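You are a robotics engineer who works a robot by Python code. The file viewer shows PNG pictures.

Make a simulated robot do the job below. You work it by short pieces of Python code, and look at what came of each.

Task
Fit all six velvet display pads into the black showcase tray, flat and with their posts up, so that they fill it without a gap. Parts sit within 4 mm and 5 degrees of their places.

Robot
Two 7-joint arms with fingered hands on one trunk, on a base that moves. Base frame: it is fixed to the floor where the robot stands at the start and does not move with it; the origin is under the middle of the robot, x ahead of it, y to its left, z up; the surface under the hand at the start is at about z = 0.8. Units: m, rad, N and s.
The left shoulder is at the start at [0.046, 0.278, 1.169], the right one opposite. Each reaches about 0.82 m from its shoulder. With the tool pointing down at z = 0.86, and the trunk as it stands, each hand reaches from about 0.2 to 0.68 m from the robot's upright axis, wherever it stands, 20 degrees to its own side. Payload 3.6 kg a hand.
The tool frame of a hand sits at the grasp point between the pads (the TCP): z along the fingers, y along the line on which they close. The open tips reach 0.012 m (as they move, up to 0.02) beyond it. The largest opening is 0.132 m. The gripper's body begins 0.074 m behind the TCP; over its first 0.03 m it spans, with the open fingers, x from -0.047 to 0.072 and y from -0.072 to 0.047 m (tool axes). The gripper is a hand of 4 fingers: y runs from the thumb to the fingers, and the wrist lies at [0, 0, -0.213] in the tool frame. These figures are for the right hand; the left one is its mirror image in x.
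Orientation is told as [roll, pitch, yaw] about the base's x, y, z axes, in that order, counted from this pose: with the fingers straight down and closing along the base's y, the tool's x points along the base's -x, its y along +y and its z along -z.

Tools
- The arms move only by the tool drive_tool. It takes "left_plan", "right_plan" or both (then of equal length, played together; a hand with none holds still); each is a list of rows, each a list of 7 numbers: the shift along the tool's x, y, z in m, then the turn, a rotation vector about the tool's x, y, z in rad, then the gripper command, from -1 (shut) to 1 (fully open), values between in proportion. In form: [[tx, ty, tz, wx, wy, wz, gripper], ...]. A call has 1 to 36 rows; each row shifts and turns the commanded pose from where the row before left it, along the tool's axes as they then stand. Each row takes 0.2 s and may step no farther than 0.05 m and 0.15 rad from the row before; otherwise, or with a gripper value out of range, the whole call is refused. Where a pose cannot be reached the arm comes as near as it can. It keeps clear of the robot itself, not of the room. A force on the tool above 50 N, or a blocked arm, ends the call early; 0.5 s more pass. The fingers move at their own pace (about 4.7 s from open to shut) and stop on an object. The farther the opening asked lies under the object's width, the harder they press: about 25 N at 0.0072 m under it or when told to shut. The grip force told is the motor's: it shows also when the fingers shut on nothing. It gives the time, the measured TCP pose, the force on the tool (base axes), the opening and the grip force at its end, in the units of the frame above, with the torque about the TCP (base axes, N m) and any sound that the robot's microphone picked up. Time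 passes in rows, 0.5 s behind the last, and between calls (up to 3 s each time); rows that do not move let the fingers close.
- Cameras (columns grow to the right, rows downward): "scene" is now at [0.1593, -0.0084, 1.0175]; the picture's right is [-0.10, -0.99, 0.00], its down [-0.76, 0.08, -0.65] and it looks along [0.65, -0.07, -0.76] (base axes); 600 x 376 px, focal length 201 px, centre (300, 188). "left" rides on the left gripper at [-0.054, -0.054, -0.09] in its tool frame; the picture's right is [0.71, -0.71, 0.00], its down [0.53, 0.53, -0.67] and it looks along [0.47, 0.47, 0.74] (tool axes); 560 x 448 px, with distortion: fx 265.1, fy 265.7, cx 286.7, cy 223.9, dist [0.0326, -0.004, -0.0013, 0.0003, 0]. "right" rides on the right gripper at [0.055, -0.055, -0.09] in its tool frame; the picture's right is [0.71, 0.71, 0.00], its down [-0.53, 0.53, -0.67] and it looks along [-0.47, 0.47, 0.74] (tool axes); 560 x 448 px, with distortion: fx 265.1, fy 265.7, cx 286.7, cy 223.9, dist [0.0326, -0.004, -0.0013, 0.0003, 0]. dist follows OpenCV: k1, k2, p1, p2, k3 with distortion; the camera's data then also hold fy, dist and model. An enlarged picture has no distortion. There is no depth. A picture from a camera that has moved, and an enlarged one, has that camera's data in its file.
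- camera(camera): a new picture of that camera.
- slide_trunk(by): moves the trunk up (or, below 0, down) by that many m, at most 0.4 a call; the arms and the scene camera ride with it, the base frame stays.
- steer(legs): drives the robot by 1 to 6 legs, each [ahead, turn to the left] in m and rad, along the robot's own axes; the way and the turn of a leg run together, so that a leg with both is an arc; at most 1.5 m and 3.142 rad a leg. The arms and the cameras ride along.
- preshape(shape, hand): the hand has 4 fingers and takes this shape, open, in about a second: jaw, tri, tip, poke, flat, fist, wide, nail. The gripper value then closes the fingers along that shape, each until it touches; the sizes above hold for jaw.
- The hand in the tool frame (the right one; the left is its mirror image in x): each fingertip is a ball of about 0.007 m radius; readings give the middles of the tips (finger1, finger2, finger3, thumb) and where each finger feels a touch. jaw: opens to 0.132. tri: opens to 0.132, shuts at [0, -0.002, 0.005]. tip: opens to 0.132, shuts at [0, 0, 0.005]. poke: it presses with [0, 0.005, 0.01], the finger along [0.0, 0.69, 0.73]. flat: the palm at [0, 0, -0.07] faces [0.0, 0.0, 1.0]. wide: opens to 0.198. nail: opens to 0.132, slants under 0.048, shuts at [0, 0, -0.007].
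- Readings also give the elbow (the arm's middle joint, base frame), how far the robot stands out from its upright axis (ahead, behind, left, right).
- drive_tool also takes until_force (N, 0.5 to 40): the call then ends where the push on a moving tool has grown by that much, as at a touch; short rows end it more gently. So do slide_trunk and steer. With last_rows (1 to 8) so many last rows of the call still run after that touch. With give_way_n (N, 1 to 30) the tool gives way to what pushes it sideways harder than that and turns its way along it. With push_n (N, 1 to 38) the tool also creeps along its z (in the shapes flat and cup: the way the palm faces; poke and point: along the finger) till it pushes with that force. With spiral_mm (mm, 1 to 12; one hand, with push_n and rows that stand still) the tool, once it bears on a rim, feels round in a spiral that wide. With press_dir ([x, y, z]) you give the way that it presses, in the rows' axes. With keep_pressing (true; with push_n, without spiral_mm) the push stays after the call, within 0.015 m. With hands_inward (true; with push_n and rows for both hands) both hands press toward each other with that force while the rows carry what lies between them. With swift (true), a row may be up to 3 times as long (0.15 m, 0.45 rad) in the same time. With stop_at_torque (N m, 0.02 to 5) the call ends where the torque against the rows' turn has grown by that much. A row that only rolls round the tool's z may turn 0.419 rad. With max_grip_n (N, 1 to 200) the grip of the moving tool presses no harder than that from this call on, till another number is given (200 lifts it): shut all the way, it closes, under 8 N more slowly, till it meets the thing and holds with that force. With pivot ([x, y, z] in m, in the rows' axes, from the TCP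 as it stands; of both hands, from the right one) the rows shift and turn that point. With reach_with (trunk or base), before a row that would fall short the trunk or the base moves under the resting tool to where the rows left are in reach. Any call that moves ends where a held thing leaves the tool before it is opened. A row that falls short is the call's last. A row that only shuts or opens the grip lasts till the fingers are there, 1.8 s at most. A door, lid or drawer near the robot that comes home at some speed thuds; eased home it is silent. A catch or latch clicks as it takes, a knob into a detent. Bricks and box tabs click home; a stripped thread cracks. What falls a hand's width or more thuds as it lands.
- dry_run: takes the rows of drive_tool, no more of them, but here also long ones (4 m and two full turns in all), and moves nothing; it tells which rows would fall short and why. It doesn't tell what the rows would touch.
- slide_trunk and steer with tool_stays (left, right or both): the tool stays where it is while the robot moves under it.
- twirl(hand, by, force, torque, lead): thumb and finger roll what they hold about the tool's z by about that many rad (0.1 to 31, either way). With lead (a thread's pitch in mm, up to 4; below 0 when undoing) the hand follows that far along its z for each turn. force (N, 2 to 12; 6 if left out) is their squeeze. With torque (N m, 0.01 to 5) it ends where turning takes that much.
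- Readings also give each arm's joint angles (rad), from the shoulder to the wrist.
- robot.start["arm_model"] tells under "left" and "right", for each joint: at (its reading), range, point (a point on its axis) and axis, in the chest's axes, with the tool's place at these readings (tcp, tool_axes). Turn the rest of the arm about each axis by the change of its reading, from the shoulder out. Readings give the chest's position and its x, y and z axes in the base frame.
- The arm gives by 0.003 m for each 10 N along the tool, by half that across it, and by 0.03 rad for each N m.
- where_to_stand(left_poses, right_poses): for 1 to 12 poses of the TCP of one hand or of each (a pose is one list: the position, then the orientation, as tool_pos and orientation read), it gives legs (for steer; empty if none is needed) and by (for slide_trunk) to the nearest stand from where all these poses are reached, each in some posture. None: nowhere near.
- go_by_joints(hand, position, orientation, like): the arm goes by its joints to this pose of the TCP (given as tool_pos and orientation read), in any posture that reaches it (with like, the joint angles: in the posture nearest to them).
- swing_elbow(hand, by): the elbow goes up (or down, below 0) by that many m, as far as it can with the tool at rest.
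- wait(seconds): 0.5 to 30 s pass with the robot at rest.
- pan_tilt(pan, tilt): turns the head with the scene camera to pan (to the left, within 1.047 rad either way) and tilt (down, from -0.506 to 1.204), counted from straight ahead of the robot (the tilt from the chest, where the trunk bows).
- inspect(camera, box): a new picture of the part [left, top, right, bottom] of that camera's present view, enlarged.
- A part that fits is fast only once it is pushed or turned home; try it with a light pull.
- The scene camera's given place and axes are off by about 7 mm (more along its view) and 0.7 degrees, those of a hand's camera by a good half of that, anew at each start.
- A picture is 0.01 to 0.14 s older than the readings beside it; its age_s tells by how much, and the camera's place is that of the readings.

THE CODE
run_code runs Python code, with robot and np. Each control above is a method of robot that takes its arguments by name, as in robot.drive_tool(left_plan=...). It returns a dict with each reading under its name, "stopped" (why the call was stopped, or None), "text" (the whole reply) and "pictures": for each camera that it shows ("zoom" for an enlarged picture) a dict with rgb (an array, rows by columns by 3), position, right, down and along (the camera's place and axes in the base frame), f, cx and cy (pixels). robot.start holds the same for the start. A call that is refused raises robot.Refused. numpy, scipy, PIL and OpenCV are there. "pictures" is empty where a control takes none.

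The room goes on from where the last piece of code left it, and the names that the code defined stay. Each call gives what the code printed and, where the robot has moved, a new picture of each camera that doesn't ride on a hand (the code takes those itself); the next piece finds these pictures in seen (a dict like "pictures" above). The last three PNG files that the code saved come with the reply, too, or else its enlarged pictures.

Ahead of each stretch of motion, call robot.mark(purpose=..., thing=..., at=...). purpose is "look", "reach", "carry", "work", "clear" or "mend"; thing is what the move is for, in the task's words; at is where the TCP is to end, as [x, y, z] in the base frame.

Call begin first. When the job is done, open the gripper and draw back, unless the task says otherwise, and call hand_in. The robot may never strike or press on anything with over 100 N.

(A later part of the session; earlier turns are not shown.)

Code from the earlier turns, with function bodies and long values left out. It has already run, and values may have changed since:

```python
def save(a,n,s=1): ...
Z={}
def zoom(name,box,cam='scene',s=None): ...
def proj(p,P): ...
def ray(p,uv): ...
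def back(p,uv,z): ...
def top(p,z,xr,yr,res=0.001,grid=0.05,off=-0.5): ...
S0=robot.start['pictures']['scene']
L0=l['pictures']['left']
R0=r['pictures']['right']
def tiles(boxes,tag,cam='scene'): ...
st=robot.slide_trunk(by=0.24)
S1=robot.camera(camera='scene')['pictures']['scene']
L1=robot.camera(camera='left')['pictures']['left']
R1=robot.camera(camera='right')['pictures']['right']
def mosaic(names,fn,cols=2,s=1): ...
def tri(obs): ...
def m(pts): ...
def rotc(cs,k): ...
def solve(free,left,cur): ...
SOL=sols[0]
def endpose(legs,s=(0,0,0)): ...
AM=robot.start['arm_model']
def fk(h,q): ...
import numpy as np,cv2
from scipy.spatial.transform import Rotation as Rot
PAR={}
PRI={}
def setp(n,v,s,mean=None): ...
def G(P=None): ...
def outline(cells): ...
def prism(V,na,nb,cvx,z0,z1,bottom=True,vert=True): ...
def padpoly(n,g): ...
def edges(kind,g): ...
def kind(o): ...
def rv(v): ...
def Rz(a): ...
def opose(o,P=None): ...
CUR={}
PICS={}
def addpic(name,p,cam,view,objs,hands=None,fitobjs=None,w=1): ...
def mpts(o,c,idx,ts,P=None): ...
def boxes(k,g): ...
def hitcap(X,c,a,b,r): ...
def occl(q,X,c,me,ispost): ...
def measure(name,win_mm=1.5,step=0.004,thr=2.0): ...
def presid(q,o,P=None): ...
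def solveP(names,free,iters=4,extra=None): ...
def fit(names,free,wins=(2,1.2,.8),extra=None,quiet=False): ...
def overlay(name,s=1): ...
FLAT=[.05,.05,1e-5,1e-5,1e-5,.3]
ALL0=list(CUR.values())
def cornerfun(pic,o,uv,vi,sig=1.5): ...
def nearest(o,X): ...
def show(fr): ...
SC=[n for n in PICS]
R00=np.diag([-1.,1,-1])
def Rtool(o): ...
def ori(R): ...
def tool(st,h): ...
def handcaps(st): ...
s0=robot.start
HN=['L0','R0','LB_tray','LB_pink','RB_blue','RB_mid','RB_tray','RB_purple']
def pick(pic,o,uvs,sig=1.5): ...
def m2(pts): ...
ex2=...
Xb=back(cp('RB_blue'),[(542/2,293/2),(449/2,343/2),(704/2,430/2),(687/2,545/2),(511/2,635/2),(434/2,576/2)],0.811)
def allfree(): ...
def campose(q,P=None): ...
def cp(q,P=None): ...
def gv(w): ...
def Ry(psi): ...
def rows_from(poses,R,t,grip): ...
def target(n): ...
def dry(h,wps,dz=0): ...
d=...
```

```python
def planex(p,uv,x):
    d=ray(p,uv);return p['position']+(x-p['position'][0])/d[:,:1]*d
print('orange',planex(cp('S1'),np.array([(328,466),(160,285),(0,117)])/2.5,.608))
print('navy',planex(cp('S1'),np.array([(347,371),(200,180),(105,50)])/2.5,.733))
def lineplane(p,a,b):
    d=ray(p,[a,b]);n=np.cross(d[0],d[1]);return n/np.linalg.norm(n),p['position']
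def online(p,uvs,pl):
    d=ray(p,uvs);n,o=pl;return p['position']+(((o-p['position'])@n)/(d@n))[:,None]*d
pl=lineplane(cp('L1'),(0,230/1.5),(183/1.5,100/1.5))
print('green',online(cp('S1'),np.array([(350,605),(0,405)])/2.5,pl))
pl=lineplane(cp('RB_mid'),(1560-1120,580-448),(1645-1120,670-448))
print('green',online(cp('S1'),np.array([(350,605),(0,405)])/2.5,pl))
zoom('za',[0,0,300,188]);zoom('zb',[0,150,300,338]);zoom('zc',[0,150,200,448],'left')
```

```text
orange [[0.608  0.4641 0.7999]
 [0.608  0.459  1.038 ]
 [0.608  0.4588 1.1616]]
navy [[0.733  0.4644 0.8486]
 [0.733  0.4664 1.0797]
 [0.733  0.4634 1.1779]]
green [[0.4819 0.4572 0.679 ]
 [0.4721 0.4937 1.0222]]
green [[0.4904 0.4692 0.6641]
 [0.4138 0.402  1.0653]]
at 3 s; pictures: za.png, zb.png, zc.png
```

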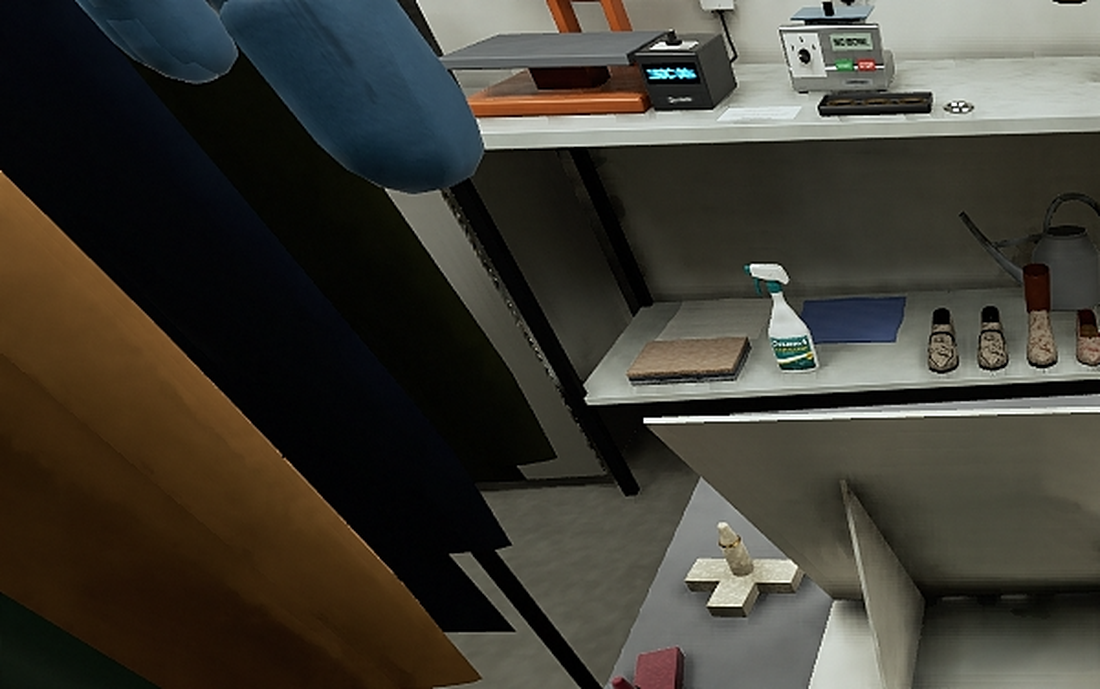

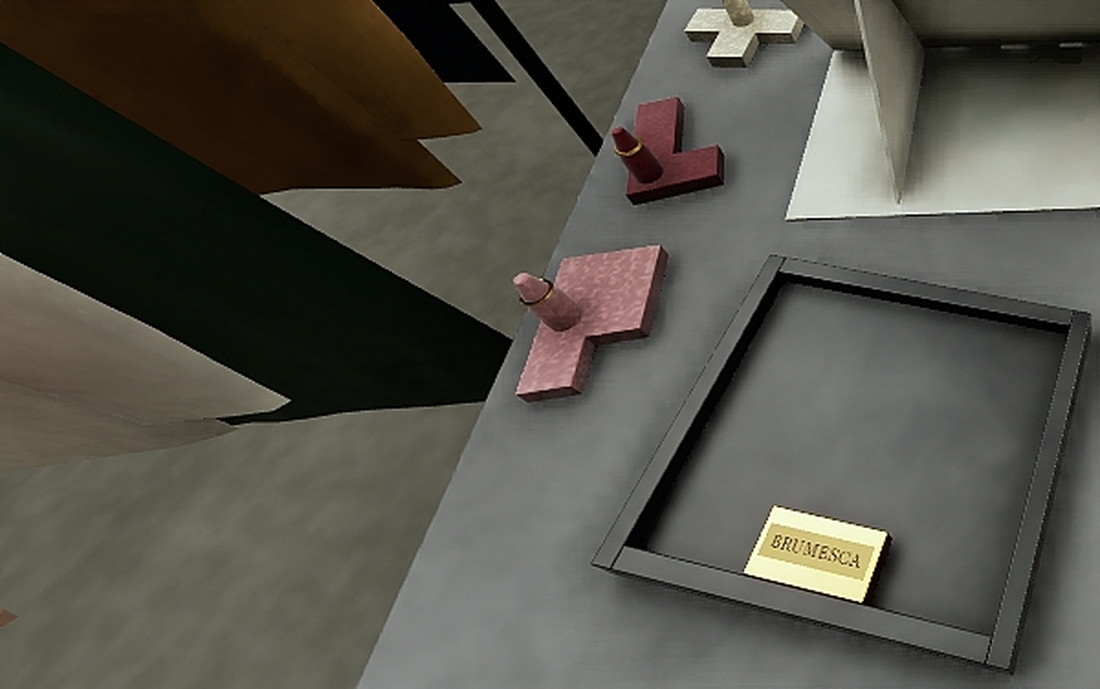

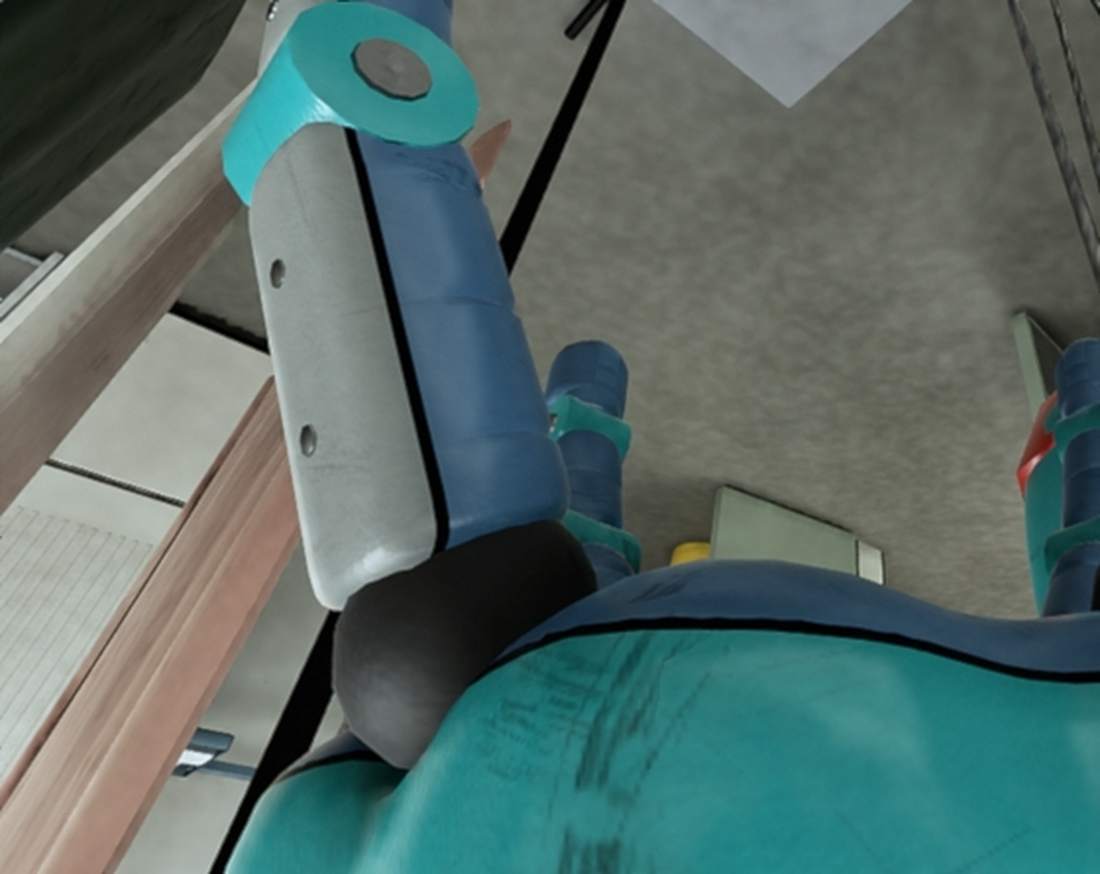

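```python
from scipy.interpolate import BSpline
LOG=[]
def mkpath(R,t,pts,Rend=None,turn=None,vmax=.04,wmax=.135,n=None,rot=(0,1),nmin=3):
    """rounded path: quadratic B-spline with pts as control points; turn = yaw (deg) about base z, rest by slerp"""
    P=np.array([t]+[np.array(p,float) for p in pts]);k=min(2,len(P)-1)
    kn=np.r_[[0]*k,np.linspace(0,1,len(P)-k+1),[1]*k];X=BSpline(kn,P,k)(np.linspace(0,1,600))
    s=np.r_[0,np.cumsum(np.linalg.norm(np.diff(X,axis=0),axis=1))];u=s/s[-1] if s[-1]>1e-9 else np.linspace(0,1,600)
    a=np.radians(turn or 0);Rend=Rz(a)@R if Rend is None else Rend
    w=Rot.from_matrix((Rz(a)@R).T@Rend).as_rotvec()
    f=np.clip((u-rot[0])/(rot[1]-rot[0]),0,1);f=.5*f+.5*f*f*(3-2*f)
    Rs=Rot.from_rotvec(np.outer(f,[0,0,a]))*Rot.from_matrix(R)*Rot.from_rotvec(np.outer(f,w))
    da=(Rs[:-1].inv()*Rs[1:]).magnitude()
    c=np.r_[0,np.cumsum(((np.diff(s)/vmax)**4+(da/wmax)**4)**.25+1e-9)]
    N=n or max(nmin,int(np.ceil(c[-1]+2.2)))
    v=np.minimum(1,np.minimum(np.arange(N)+1,N-np.arange(N))/3.);cc=np.cumsum(v)/v.sum()*c[-1]
    ff=np.interp(cc,c,f);XX=np.stack([np.interp(cc,c,X[:,i]) for i in range(3)],1)
    return [(Rz(a*g)@R@rv(w*g),x) for g,x in zip(ff,XX)]
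def brief(s,h):
    R,t=tool(s,h)
    print(h,'stopped:',s['stopped'],'| pos',t,'rpy',np.degrees(s[h+'_orientation']).round(2),'F',s[h+'_contact_force'],'T',s[h+'_wrist_torque'],'gap',s[h+'_finger_gap'],'grip',s[h+'_finger_force'])
    print('   q',s[h+'_joint angles'],'elbow',s[h+'_elbow'],'chest',s.get('chest position'),'out',s.get('stands out'))
def drive(plans,**kw):
    global st
    s0_=st;st=dict(st);st.update(robot.drive_tool(**{h+'_plan':p for h,p in plans.items()},**kw));LOG.append((s0_,plans,st))
    for h in plans: brief(st,h)
    return st
def plan(h,pts,grip,**kw):
    R,t=tool(st,h);return rows_from(mkpath(R,t,pts,**kw),R,t,grip)
GZ=0.0235  # TCP above the pad's top
def grasp_pt(n): 
    R,t=opose(CUR[n]);return t+[0,0,G()['h']+GZ]
gp=grasp_pt('purple')
robot.mark(purpose='reach',thing='purple velvet display pad',at=gp.tolist())
st=robot.slide_trunk(by=-0.10);brief(st,'left');brief(st,'right')
rows=plan('right',[[gp[0],gp[1],1.05],gp+[0,0,.06]],gv(.055),Rend=Ry(-15));print(len(rows))
print(robot.dry_run(right_plan=rows)['text'])
drive({'right':rows});print(st['text'])
R2=robot.camera(camera='right')['pictures']['right'];save(R2['rgb'],'r0.png',1.5)
```

```text
left stopped: None | pos [0.2597 0.1288 1.1504] rpy [0.11 0.11 0.  ] F [0.4, 0.0, 0.1] T [-0.01, -0.03, 0.01] gap 0.1321 grip 0.0
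   q [1.34, 0.749, -0.934, 2.409, -1.417, 1.801, 0.349] elbow [0.3287, 0.4022, 1.2925] chest [0.0017, -0.0002, 1.2928] out [0.489, 0.258, 0.47, 0.416]
right stopped: None | pos [ 0.4084 -0.0935  1.205 ] rpy [ 0.    0.06 -0.06] F [0.4, -0.2, 0.6] T [0.01, 0.0, 0.0] gap 0.1319 grip 0.1
   q [1.405, 0.583, -0.817, 1.773, 1.585, -1.995, -0.129] elbow [0.347, -0.3501, 1.3013] chest [0.0017, -0.0002, 1.2928] out [0.489, 0.258, 0.47, 0.416]
11
every row is in reach
right fingertips at the last pose, as now bent (base frame): [[0.289, -0.096, 0.889], [0.377, -0.045, 0.889], [0.428, -0.133, 0.889], [0.34, -0.185, 0.889]]
right stopped: None | pos [ 0.3581 -0.1151  0.8946] rpy [ -0.06   0.17 -14.84] F [-0.7, 0.3, 0.0] T [0.03, -0.01, -0.01] gap 0.0544 grip 0.1
   q [0.967, 0.599, -1.337, 1.845, 1.061, -1.449, 0.117] elbow [0.2936, -0.3927, 1.1595] chest [0.0018, -0.0, 1.2929] out [0.423, 0.258, 0.47, 0.449]
clock: 8.6
left_tool_pos: [0.2597, 0.1287, 1.1499]
left_orientation: [0.0, 0.002, 0.0]
left_contact_force: [-0.4, 0.1, 0.4]
left_wrist_torque: [0.04, -0.04, 0.02]
left_finger_gap: 0.1321
left_finger_force: 0.1
left_shape: jaw
left_fingertips: [[-0.0733, 0.0008, 0.0056], [0.0, 0.0732, 0.0045], [0.0727, -0.0001, 0.0051], [0.0, -0.0731, 0.0046]]
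left_joint angles: [1.342, 0.75, -0.932, 2.409, -1.415, 1.801, 0.349]
left_elbow: [0.3287, 0.4022, 1.2925]
right_tool_pos: [0.3581, -0.1151, 0.8946]
right_orientation: [-0.001, 0.003, -0.259]
right_contact_force: [-0.7, 0.3, 0.0]
right_wrist_torque: [0.03, -0.01, -0.01]
right_finger_gap: 0.0544
right_finger_force: 0.1
right_shape: jaw
right_fingertips: [[0.0341, 0.0001, 0.0055], [0.0002, 0.0343, 0.0047], [-0.0342, 0.0, 0.005], [0.0002, -0.0336, 0.0039]]
right_joint angles: [0.967, 0.599, -1.337, 1.845, 1.061, -1.449, 0.117]
right_elbow: [0.2936, -0.3927, 1.1595]
right joints allow a turn about the tool's z of: [3.491, -3.316]
trunk travel left (down, up): [-0.57, 0.106]
robot x, y, heading: [0.0006, 0.0006, -0.001]
stands out: [0.423, 0.258, 0.47, 0.449]
chest position: [0.0018, -0.0, 1.2929]
chest axes: [[1.0, 0.0001, -0.0036], [-0.0001, 1.0, 0.0], [0.0036, 0.0, 1.0]]
head pan, tilt: [-0.101, 0.862]
at 9 s; pictures: scene, r0.png
```

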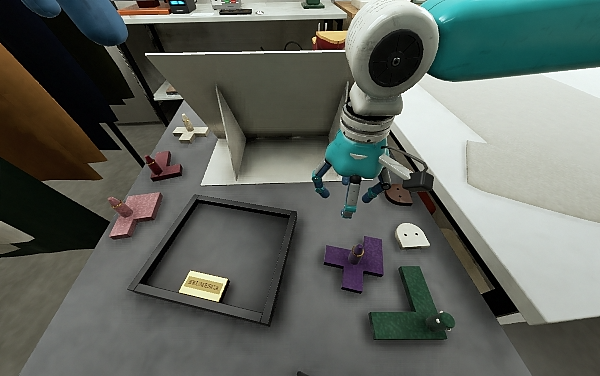

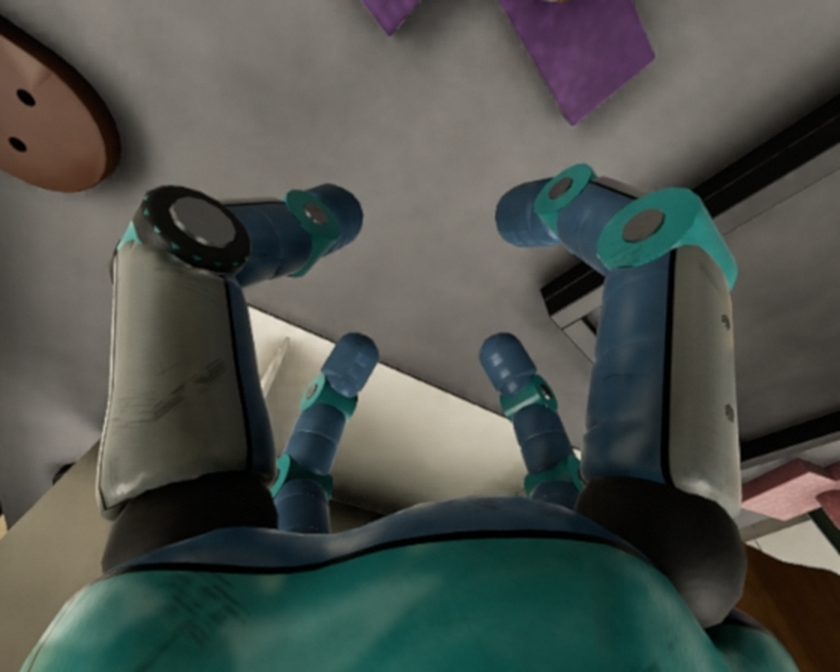

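```python
def handcaps(st):
    C=[]
    for h in('left','right'):
        R,t=tool(st,h)
        for f in np.array(st[h+'_fingertips']):
            r_=np.hypot(*f[:2]);u=np.r_[f[:2]/r_,0]
            kn=u*np.interp(r_,[.007,.034,.073],[.033,.05,.065])+[0,0,-.028];b=u*.033+[0,0,-.075]
            C+=[(R@f+t,R@kn+t,.0105),(R@kn+t,R@b+t,.012)]
        C.append((R@[0,0,-.105]+t,R@[0,0,-.22]+t,.045))
        sx=-1 if h=='left' else 1
        C.append((R@[sx*.06,-.06,-.098]+t,R@[sx*.03,-.03,-.115]+t,.022))
    return C
def boxaround(p,X,pad=6,minw=0):
    uv=proj(p,X);H,W=p['rgb'].shape[:2];a=uv.min(0)-pad;b=uv.max(0)+pad
    return [int(max(0,a[0])),int(max(0,a[1])),int(min(W,b[0])),int(min(H,b[1]))]
def objpts(o):
    E=edges(kind(o),G());R,t=opose(o);V=np.r_[E[:,:3],E[:,3:6]]
    if kind(o)!='tray':V=np.r_[V,[[0,0,.05]]]
    return V@R.T+t
def shoot(view,cam,zooms=(),fitobjs=None,full=True):
    """pictures while the robot stands; zooms: object names or point arrays"""
    objs=list(CUR.values());p=robot.camera(camera=cam)['pictures'][cam];hc=handcaps(st)
    addpic(view,p,cam,view,objs,hc,fitobjs);PICS[view]['st']=st;out=[view] if full else []
    for i,z in enumerate(zooms):
        b=z if isinstance(z,tuple) else boxaround(cp(view),objpts(CUR[z]) if isinstance(z,str) else z)
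        nm='%s_%d'%(view,i);addpic(nm,robot.inspect(camera=cam,box=list(b))['pictures']['zoom'],cam,view,objs,hc,fitobjs);out.append(nm)
    return out
R,t=tool(st,'right');tips=np.array(st['right_fingertips'])@R.T+t
n1=shoot('C','scene',['tray','purple',np.r_[tips,[t+[0,0,.12]]],'green'],fitobjs=ALL0[:-1],full=False);n2=shoot('R2','right',fitobjs=['tray@0','purple@0','pink@0'])
print(proj(cp('R2'),tips)*1.5,proj(R2,tips)*1.5)
def drawtips(im,name,tips,s=1,r=.008):
    p=cp(name)
    for X in tips:
        u=proj(p,X)*s;cv2.circle(im,(int(u[0]),int(u[1])),int(s*p['f']*r/((X-p['position'])@p['along'])),(255,255,0),1)
    return im
mosaic([drawtips(overlay('R2',1.5),'R2',tips,1.5),drawtips(overlay('C_2',1.5),'C_2',tips,1.5),overlay('C_0',1.5),overlay('C_1',1.5)],'za.png')
def chest(s): return np.array(s['chest axes']).T,np.array(s['chest position'])
def jac(h,q):
    p,R,pts=fk(h,q);J=np.zeros((6,7))
    for i in range(7):
        q2=np.array(q,float);q2[i]+=1e-5;p2,R2_,_=fk(h,q2);J[:3,i]=(p2-p)/1e-5;W=(R2_@np.linalg.inv(R)-np.eye(3))/1e-5;J[3:,i]=[W[2,1],W[0,2],W[1,0]]
    return p,R,pts,J
def simik(h,s,poses,q=None,Cc=None):
    C,c=Cc or chest(s);q=np.array(s[h+'_joint angles'] if q is None else q,float);out=[];rg=np.array(AM[h]['range'])
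    for R,t in poses:
        for _ in range(4):
            p,Rq,pts,J=jac(h,q);e=np.r_[C.T@(t-c)-p,Rot.from_matrix(C.T@R@Rq.T).as_rotvec()]
            q=np.clip(q+J.T@np.linalg.solve(J@J.T+1e-5*np.eye(6),e)*(.5 if _<1 else 1),rg[:,0],rg[:,1])
        p,Rq,pts=fk(h,q);out.append((q.copy(),pts@C.T+c,np.linalg.norm(C@p+c-t)))
    return out
def poses_of(s,h,rows):
    R,t=tool(s,h);out=[]
    for r_ in rows: t=t+R@r_[:3];R=R@rv(r_[3:6]);out.append((R,t))
    return out
a,pl_,b=LOG[-1];o=simik('right',a,poses_of(a,'right',pl_['right']));print(o[-1][0],o[-1][1][3]);print(b['right_joint angles'],b['right_elbow'])
```

```text
[[509.117  226.496 ]
 [490.9871 359.5399]
 [348.3236 358.7254]
 [323.9432 229.8712]] [[515.5966 246.2065]
 [496.7282 372.4901]
 [356.411  372.0768]
 [334.8253 249.9926]]
[ 0.848   0.5565 -1.2041  1.8289  0.9749 -1.5527  0.0443] [ 0.2737 -0.3894  1.1281]
[0.967, 0.599, -1.337, 1.845, 1.061, -1.449, 0.117] [0.2936, -0.3927, 1.1595]
at 9 s; pictures: za.png
```

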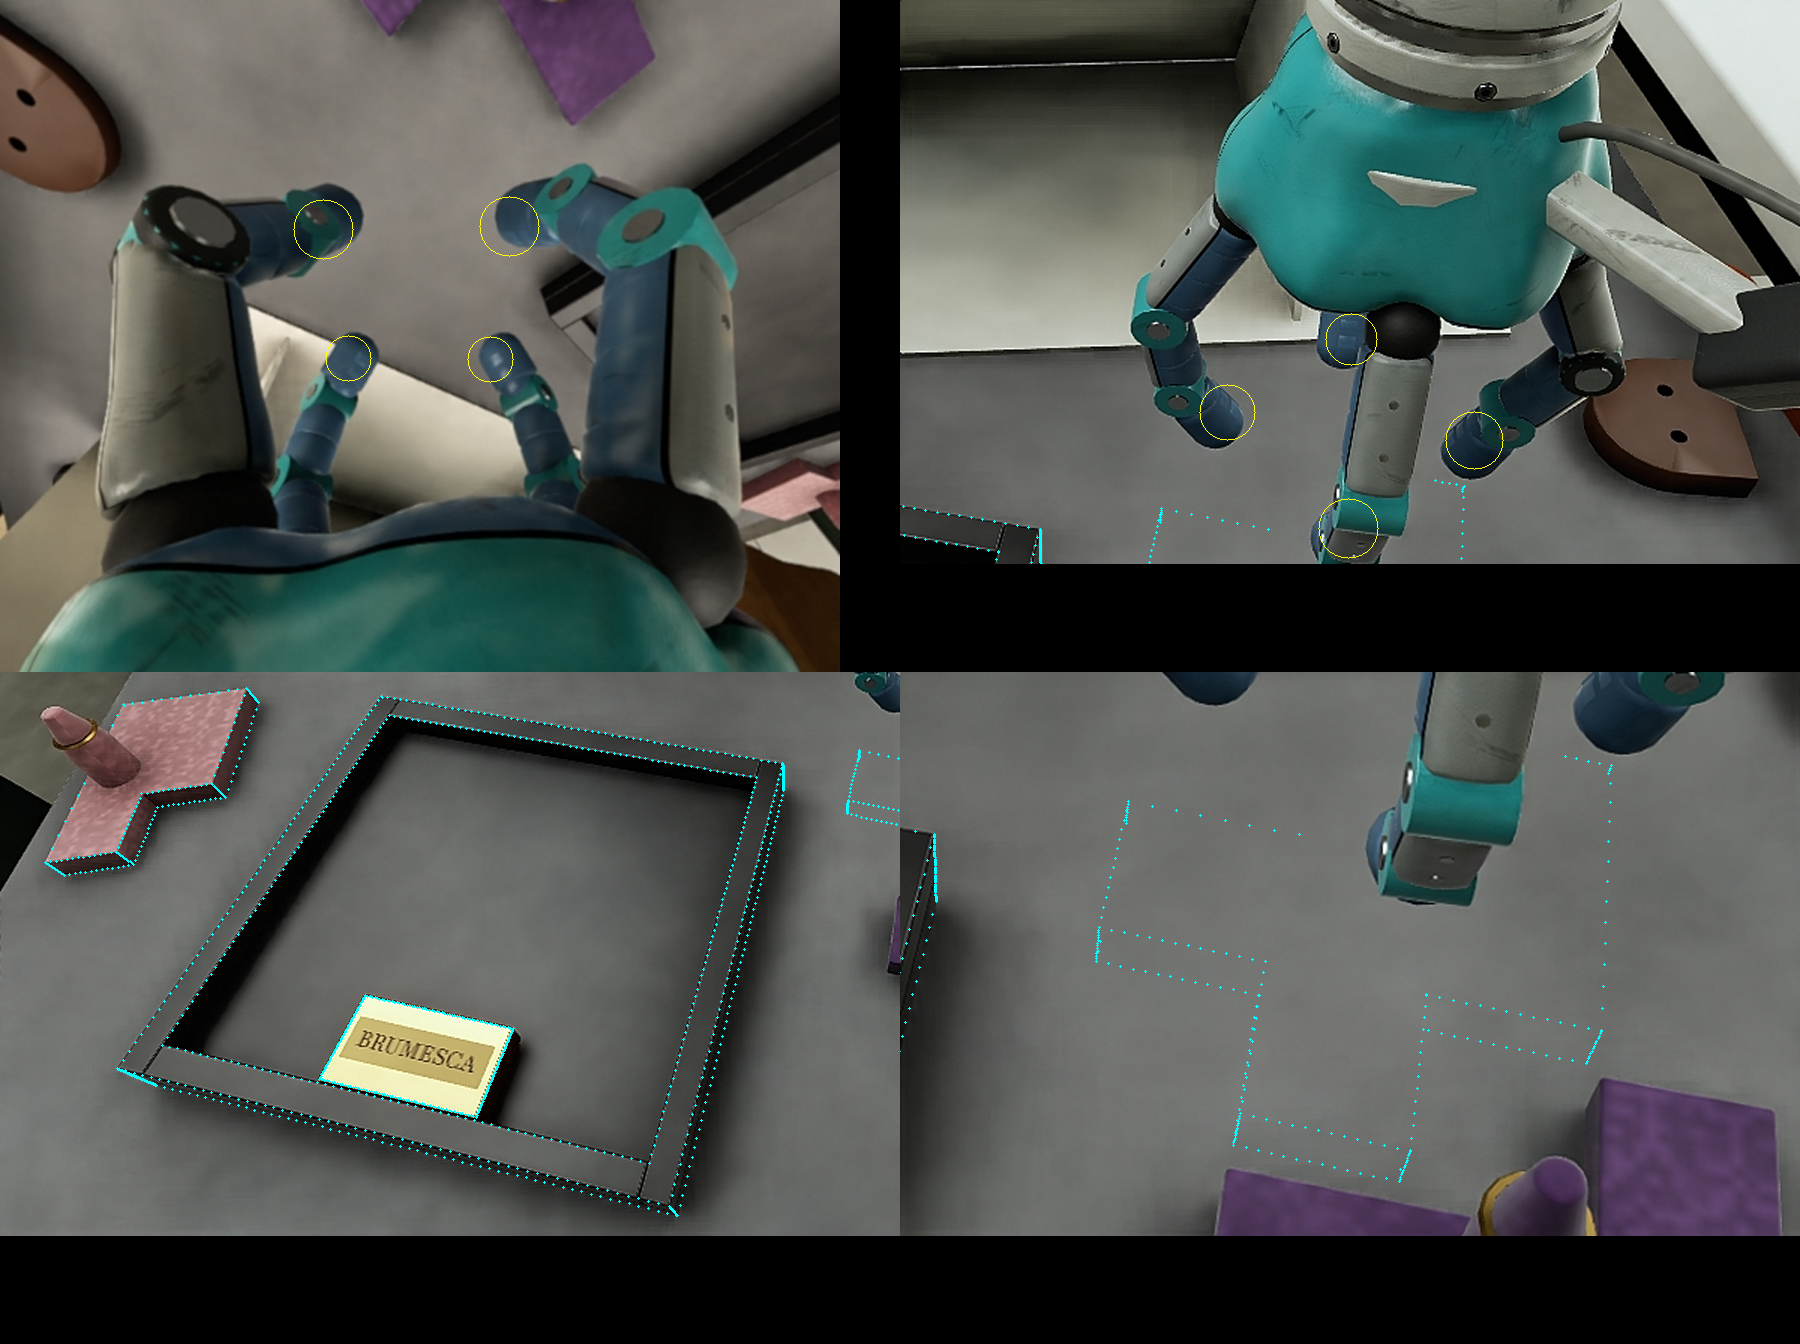

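```python
def newpose(n,tag,x,y,yaw):
    k=n+'@'+tag;setp(k,[x,y,0,0,0,yaw],FLAT);CUR[n]=k;return k
X=back(cp('C'),[(326,245),(324,261),(342,287),(361,291),(383,275),(381,238),(365,236),(360,247)],.8103);print(X)
Xt=back(cp('C'),[(360,247)],.86)[0];print(Xt)
newpose('purple','1',Xt[0],Xt[1],-.34)
n1=shoot('C','scene',['tray','purple',np.r_[tips,[t+[0,0,.12]]],'green','red','cream'],fitobjs=[CUR[k] for k in CUR if k!='blue'],full=False);n2=shoot('R2','right',fitobjs=['tray@0','purple@1','pink@0'])
fit(['C_1'],['purple@1'],wins=(4,3,2,1));print(PAR['purple@1'])
mosaic([overlay(n) for n in ['C_1','R2','C_3','C_4','C_5','C']],'za.png')
```

```text
[[ 0.3072 -0.0762  0.8103]
 [ 0.2782 -0.0672  0.8103]
 [ 0.2337 -0.0886  0.8103]
 [ 0.2248 -0.1172  0.8103]
 [ 0.245  -0.1611  0.8103]
 [ 0.3104 -0.1823  0.8103]
 [ 0.3176 -0.1535  0.8103]
 [ 0.297  -0.1375  0.8103]]
[ 0.2759 -0.1198  0.86  ]
C_1 {'purple@1': (126, 0.1), 'green@0': (23, 0.13)}
[ 0.276  -0.1198 -0.      0.      0.     -0.3193]
at 9 s; pictures: za.png
```

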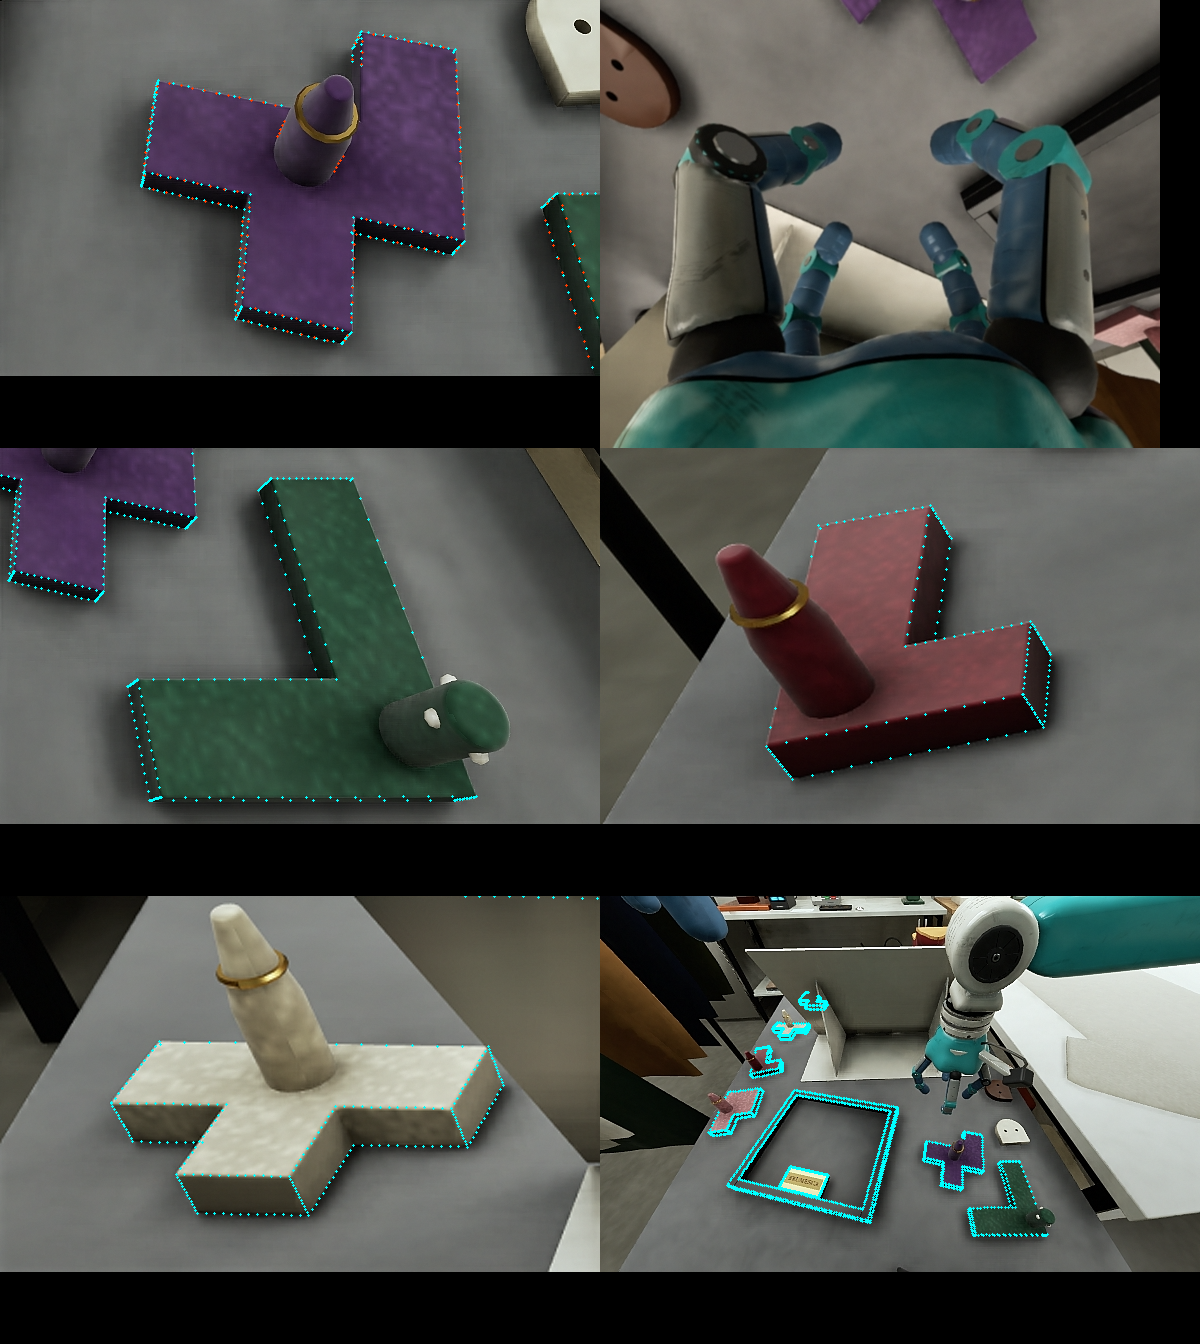

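```python
def hitcap(X,c,a,b,r):
    out=np.zeros(len(X),bool);d=c-X;L=np.linalg.norm(d,axis=1);d=d/L[:,None]
    if np.linalg.norm(a-c)<.025: return out
    for s in np.linspace(0,1,max(2,int(np.linalg.norm(b-a)/r*2.5))):
        p=a+(b-a)*s;t=np.clip(((p-X)*d).sum(1),0,L);out|=np.linalg.norm(X+t[:,None]*d-p,axis=1)<r
    return out
setp('tipoff',[0,0],[.002,.002])
def tipfun(pic,h,obs,sig):
    s=PICS[pic.split('_')[0]]['st'];R,t=tool(s,h);F=np.array(s[h+'_fingertips'])[list(obs)];uv=np.array(list(obs.values()),float)
    U=np.c_[F[:,:2]/np.linalg.norm(F[:,:2],axis=1,keepdims=True),np.zeros(len(F))]
    return (lambda:((proj(cp(pic),(F+U*PAR['tipoff'][0]+[0,0,PAR['tipoff'][1]])@R.T+t)-uv)/sig).ravel(),['tipoff','m_'+PICS[pic]['cam'],'v_'+PICS[pic]['view']])
EX=[tipfun('R2','right',{0:np.array((526,213))/1.5,1:np.array((502,355))/1.5,2:np.array((357,355))/1.5,3:np.array((332,214))/1.5},1.5),
    tipfun('C_2','right',{1:np.array((317,421))/1.5,3:np.array((571,449))/1.5,2:np.array((443,341))/1.5},1.5)]
USE=SC+HN+n1
solveP(SC+HN,allfree(),extra=EX)
fit(USE+n2,allfree(),wins=(3,1.5,1),extra=EX,quiet=True);USE+=n2;show(allfree());print([f().round(1) for f,d in EX])
mosaic([drawtips(overlay('R2',1.5),'R2',tips,1.5),drawtips(overlay('C_2',1.5),'C_2',tips,1.5)],'za.png')
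```

```text
geom [ 0.034   0.001   0.0132  0.0099  0.0858  0.1028  0.0111  0.0253  0.0251  0.0008  0.7988 -0.0002  0.01    0.009 ] +- [0.1 0.  0.1 0.  0.2 0.2 0.1 0.1 0.1 0.  1.6 0.1 0.  0.1]
m_scene [ 0.0068  0.0046 -0.0072  0.0095 -0.001   0.0025 -0.0038  0.0021 -0.0021] +- [0.9 1.1 1.5 1.6 2.4 2.7 1.6 0.6 1.6]
m_left [ 0.0003 -0.0017 -0.0039  0.0036 -0.0015  0.0029 -0.0036  0.0002 -0.0016] +- [1.1 1.4 1.6 3.1 2.6 2.7 3.  1.7 2.2]
m_right [-0.      0.0052  0.0015 -0.0031 -0.0055 -0.0006  0.0022 -0.0063  0.0003] +- [0.6 1.1 1.4 1.8 2.6 2.6 1.7 1.2 1.6]
tray@0 [ 0.3206  0.1074 -0.     -0.     -0.     -0.3031] +- [0.9 0.5 0.  0.  0.  3.3]
cream@0 [ 0.7227  0.2681 -0.      0.     -0.     -0.1339] +- [1.6 1.5 0.  0.  0.  3.6]
red@0 [ 0.5399  0.3007  0.     -0.      0.      0.2069] +- [1.5 1.1 0.  0.  0.  3.5]
pink@0 [ 0.4184  0.3199 -0.      0.     -0.      0.0746] +- [1.5 0.9 0.  0.  0.  3.5]
purple@0 [ 0.3595 -0.115   0.      0.      0.     -0.3415] +- [0.5 0.3 0.  0.  0.  3.5]
green@0 [ 0.1708 -0.206  -0.      0.      0.     -0.1023] +- [0.7 0.7 0.  0.  0.  3.4]
blue@0 [ 0.8972  0.2276 -0.     -0.      0.     -0.1507] +- [1.8 1.9 0.  0.  0.  3.9]
v_A [-0.0001  0.0003 -0.0005  0.0001 -0.      0.0001] +- [0.4 0.4 0.4 0.9 0.9 0.9]
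v_B [ 0.0002 -0.0003  0.0003 -0.0003 -0.0001  0.0002] +- [0.4 0.4 0.4 0.9 0.9 0.9]
v_L0 [-0.0001  0.0003  0.     -0.0005 -0.0005 -0.0003] +- [0.5 0.5 0.5 1.3 1.2 1.1]
v_R0 [ 0.0001 -0.0003 -0.0001  0.0001 -0.0008 -0.0011] +- [0.4 0.5 0.4 1.2 1.1 1.1]
v_L1 [ 0.0001 -0.0003 -0.0001  0.0007  0.0004  0.0005] +- [0.5 0.5 0.5 1.3 1.2 1.1]
v_R1 [ 0.0008  0.0001 -0.0003  0.0011  0.0009  0.0017] +- [0.5 0.5 0.5 1.1 1.1 1. ]
v_C [-0.      0.0002  0.0001  0.0004  0.0001 -0.0002] +- [0.4 0.4 0.4 0.9 0.9 0.9]
v_R2 [-0.001   0.0004  0.0004 -0.0013 -0.0004 -0.0006] +- [0.4 0.5 0.5 1.2 1.2 1.1]
purple@1 [ 0.2762 -0.1211 -0.      0.      0.     -0.3215] +- [0.5 0.4 0.  0.  0.  3.5]
tipoff [0.0017 0.0014] +- [0.3 1.5]
[array([-0. ,  0.3,  0.5, -0.2, -0.7, -0.5,  0.1,  1.5]), array([-0.5, -0.1,  1.1,  0.1,  0.8,  1.2])]
at 9 s; pictures: za.png
```

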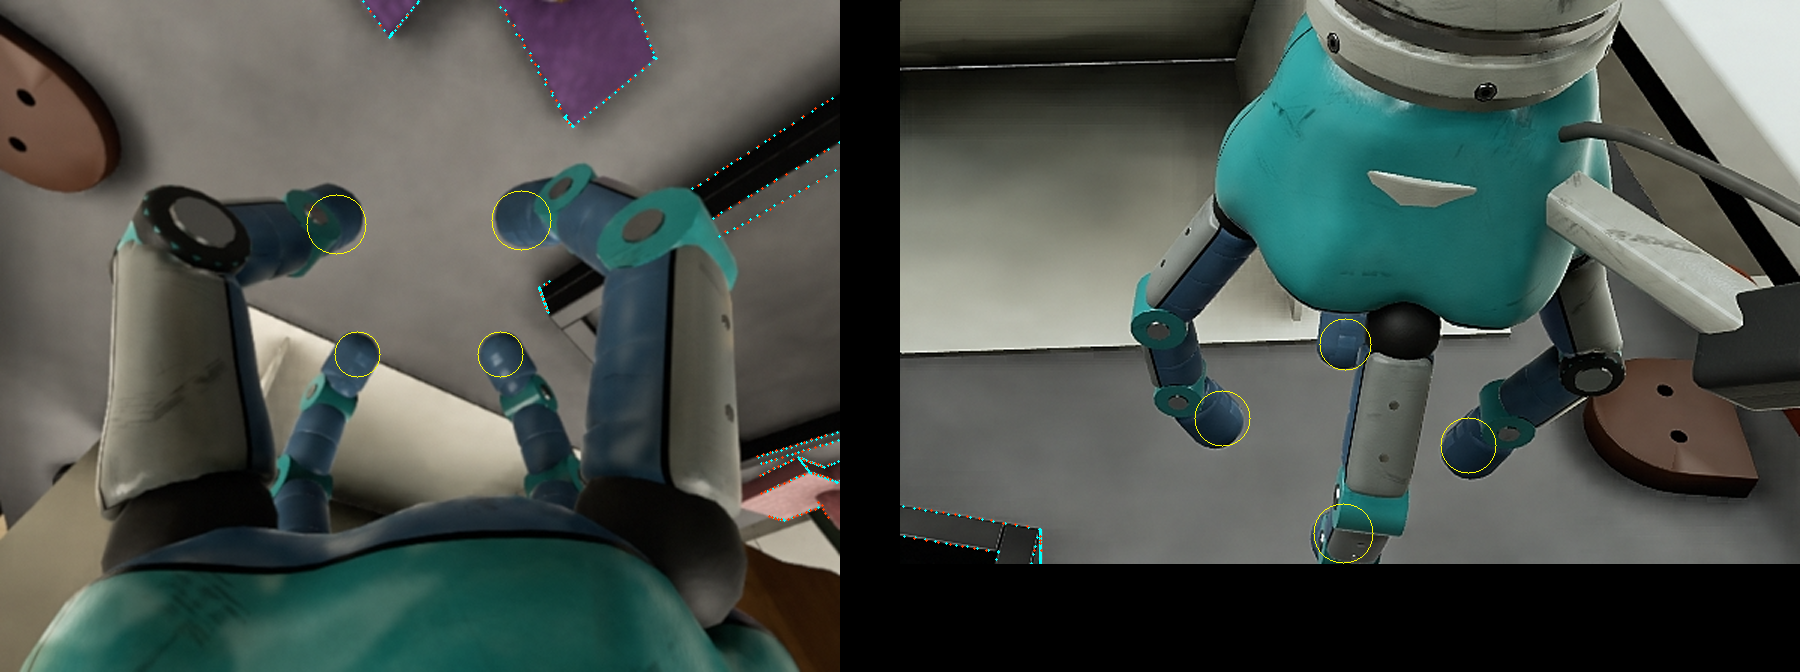

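```python
def swivel(pts):
    S,E,W=pts[1],pts[3],pts[5];a=(W-S)/np.linalg.norm(W-S);e=E-S-a*((E-S)@a);u=np.array([0,0,1.])-a*a[2];u/=np.linalg.norm(u)
    return np.degrees(np.arctan2(e@np.cross(u,a),e@u))  # 0 = up, +90 = to the left
def manifold(h,q,n=60,step=.05):
    p0,R0_,_=fk(h,q);out=[]
    for sg in(-1,1):
        qq=np.array(q,float);prev=None;seq=[]
        for k in range(n):
            p,R,pts,J=jac(h,qq);v=np.linalg.svd(J)[2][-1]
            v=v*np.sign(v[2])*sg if prev is None else v*np.sign(v@prev);prev=v
            qq=qq+step*v+np.linalg.pinv(J)@np.r_[p0-p,Rot.from_matrix(R0_@R.T).as_rotvec()];seq.append(qq.copy())
        out=seq[::-1]+[np.array(q,float)] if sg<0 else out+seq
    return np.array(out)
a,pl_,b=LOG[-1];qa=np.array(a['right_joint angles']);qb=np.array(b['right_joint angles'])
print('swivel',swivel(fk('right',qa)[2]),swivel(fk('right',qb)[2]),swivel(fk('right',o[-1][0])[2]))
M=manifold('right',qb);rg=np.array(AM['right']['range'])
for nm,ref in(('start',qa),('mid',rg.mean(1))):
    k=np.argmin(((M-ref)**2).sum(1));print(nm,M[k],swivel(fk('right',M[k])[2]))
k=np.argmin((((M-rg.mean(1))/np.ptp(rg,axis=1))**2).sum(1));print('midn',M[k],swivel(fk('right',M[k])[2]))
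R,t=tool(st,'left')
for pts,turn in [([[.26,.13,.98],[.418,.32,.93]],100),([[.30,.13,.98],[.418,.32,.93]],0),([[.3,.22,1.15]],0),([[.28,.14,1.25]],0),([[.42,.15,1.17],[.47,.3,1.1],[.54,.3,.95]],-80),([[.42,.15,1.17],[.47,.26,1.15]],-40)]:
    o_=simik('left',st,mkpath(R,t,pts,turn=turn));E=np.array([x[1][3] for x in o_]);print(pts,'max y',E[np.argmax(E[:,1])],'end',E[-1],o_[-1][0],swivel(o_[-1][1]))
# post profile
Rp,tp=opose('purple@0');p=cp('A_purple')
for uv in [(255,168),(262,135),(269,110),(276,92),(284,65),(296,45),(311,22),(278,85),(355,88),(330,25)]:
    d=ray(p,uv)[0];s=((tp[:2]-p['position'][:2])@d[:2])/(d[:2]@d[:2]);X=p['position']+s*d;print(uv,'r %.1f z %.1f'%(1000*np.linalg.norm(X[:2]-tp[:2]),1000*(X[2]-tp[2]-G()['h'])))
```

```text
swivel -109.40907831711165 -101.21082976056755 -110.24632334737963
start [ 0.8465  0.5605 -1.1942  1.8425  0.9775 -1.5666  0.0445] -110.57154300118651
mid [ 0.7554  0.5171 -1.0848  1.8399  0.9033 -1.6561 -0.0211] -118.11466716877106
midn [ 1.0166  0.6098 -1.3954  1.8457  1.0922 -1.4007  0.1436] -97.4716030942696
[[0.26, 0.13, 0.98], [0.418, 0.32, 0.93]] max y [0.2137 0.5176 1.1992] end [0.2137 0.5176 1.1992] [ 0.763   1.0582 -1.0148  1.8139 -1.9304  1.4083  1.0386] 94.4129619305333
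[[0.3, 0.13, 0.98], [0.418, 0.32, 0.93]] max y [0.2241 0.5188 1.2237] end [0.2241 0.5188 1.2237] [ 0.8706  1.0995 -1.1708  1.8155 -1.8716  1.3179 -0.6739] 87.62191298320474
[[0.3, 0.22, 1.15]] max y [0.2622 0.4988 1.295 ] end [0.2622 0.4988 1.295 ] [ 1.1616  1.0905 -0.805   2.3957 -1.4128  1.7932 -0.0331] 99.86961416101984
[[0.28, 0.14, 1.25]] max y [0.3228 0.4061 1.3571] end [0.3228 0.4061 1.3571] [ 1.5145  0.8169 -0.7588  2.2411 -1.1499  1.905   0.2578] 100.6252094783704
[[0.42, 0.15, 1.17], [0.47, 0.3, 1.1], [0.54, 0.3, 0.95]] max y [0.2741 0.4817 1.2622] end [0.2913 0.4393 1.2113] [ 1.0346  0.7944 -1.0824  1.2432 -1.8377  1.4302 -2.3566] 97.23029031952505
[[0.42, 0.15, 1.17], [0.47, 0.26, 1.15]] max y [0.2857 0.4723 1.2954] end [0.2857 0.4723 1.2954] [ 1.2303  0.9922 -0.8894  1.7264 -1.5936  1.8119 -1.3095] 101.64038505518744
(255, 168) r 10.2 z 2.4
(262, 135) r 10.4 z 14.5
(269, 110) r 10.1 z 23.3
(276, 92) r 9.4 z 29.5
(284, 65) r 9.0 z 38.3
(296, 45) r 7.3 z 44.8
(311, 22) r 5.1 z 52.0
(278, 85) r 9.3 z 31.8
(355, 88) r 9.4 z 35.8
(330, 25) r 0.5 z 52.2
at 9 s; pictures: none, as the robot has not moved
```

```python
gp=grasp_pt('purple');print(gp)
rr=plan('right',[gp+[0.02,0,.06],gp+[0,0,.06],gp+[0,0,.03],gp],gv(.045),Rend=Ry(-15),vmax=.025)
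rl=plan('left',[[.265,.125,1.25]],1.,n=len(rr))
print(len(rr),np.array([t for R,t in poses_of(st,'right',rr)]))
print(robot.dry_run(right_plan=rr,left_plan=rl)['text'])
robot.mark(purpose='reach',thing='purple velvet display pad',at=gp.tolist())
drive({'right':rr,'left':rl})
n1=shoot('D','scene',['purple'],fitobjs=['purple@1','green@0'],full=False);n2=shoot('R3','right',fitobjs=['tray@0','purple@1','green@0'])
mosaic([overlay(n,1.5) for n in n1+n2],'za.png')
```

```text
[ 0.2762 -0.1211  0.8354]
8 [[ 0.3505 -0.1158  0.8947]
 [ 0.3353 -0.1173  0.8949]
 [ 0.3124 -0.1193  0.8952]
 [ 0.2896 -0.121   0.8954]
 [ 0.2763 -0.1211  0.8813]
 [ 0.2762 -0.1211  0.8584]
 [ 0.2762 -0.1211  0.8431]
 [ 0.2762 -0.1211  0.8354]]
every row is in reach
left fingertips at the last pose, as now bent (base frame): [[0.337, 0.126, 1.246], [0.264, 0.199, 1.246], [0.191, 0.126, 1.246], [0.264, 0.053, 1.246]]
right fingertips at the last pose, as now bent (base frame): [[0.244, -0.111, 0.83], [0.286, -0.087, 0.83], [0.31, -0.129, 0.83], [0.268, -0.153, 0.83]]
right stopped: None | pos [ 0.2764 -0.1196  0.8347] rpy [ -0.06  -0.34 -14.95] F [-0.5, -1.2, -0.7] T [-0.04, -0.02, -0.01] gap 0.0461 grip 0.1
   q [0.803, 0.586, -1.477, 1.96, 0.822, -1.408, 0.278] elbow [0.2595, -0.3992, 1.1136] chest [0.0012, 0.0003, 1.2926] out [0.384, 0.258, 0.472, 0.462]
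left stopped: None | pos [0.2647 0.1256 1.2497] rpy [0.   0.11 0.  ] F [-0.6, 0.6, 0.3] T [0.0, -0.02, 0.06] gap 0.1321 grip 0.1
   q [1.681, 0.873, -0.925, 2.265, -1.087, 1.735, 0.262] elbow [0.3133, 0.4046, 1.4061] chest [0.0012, 0.0003, 1.2926] out [0.384, 0.258, 0.472, 0.462]
at 11 s; pictures: scene, za.png
```

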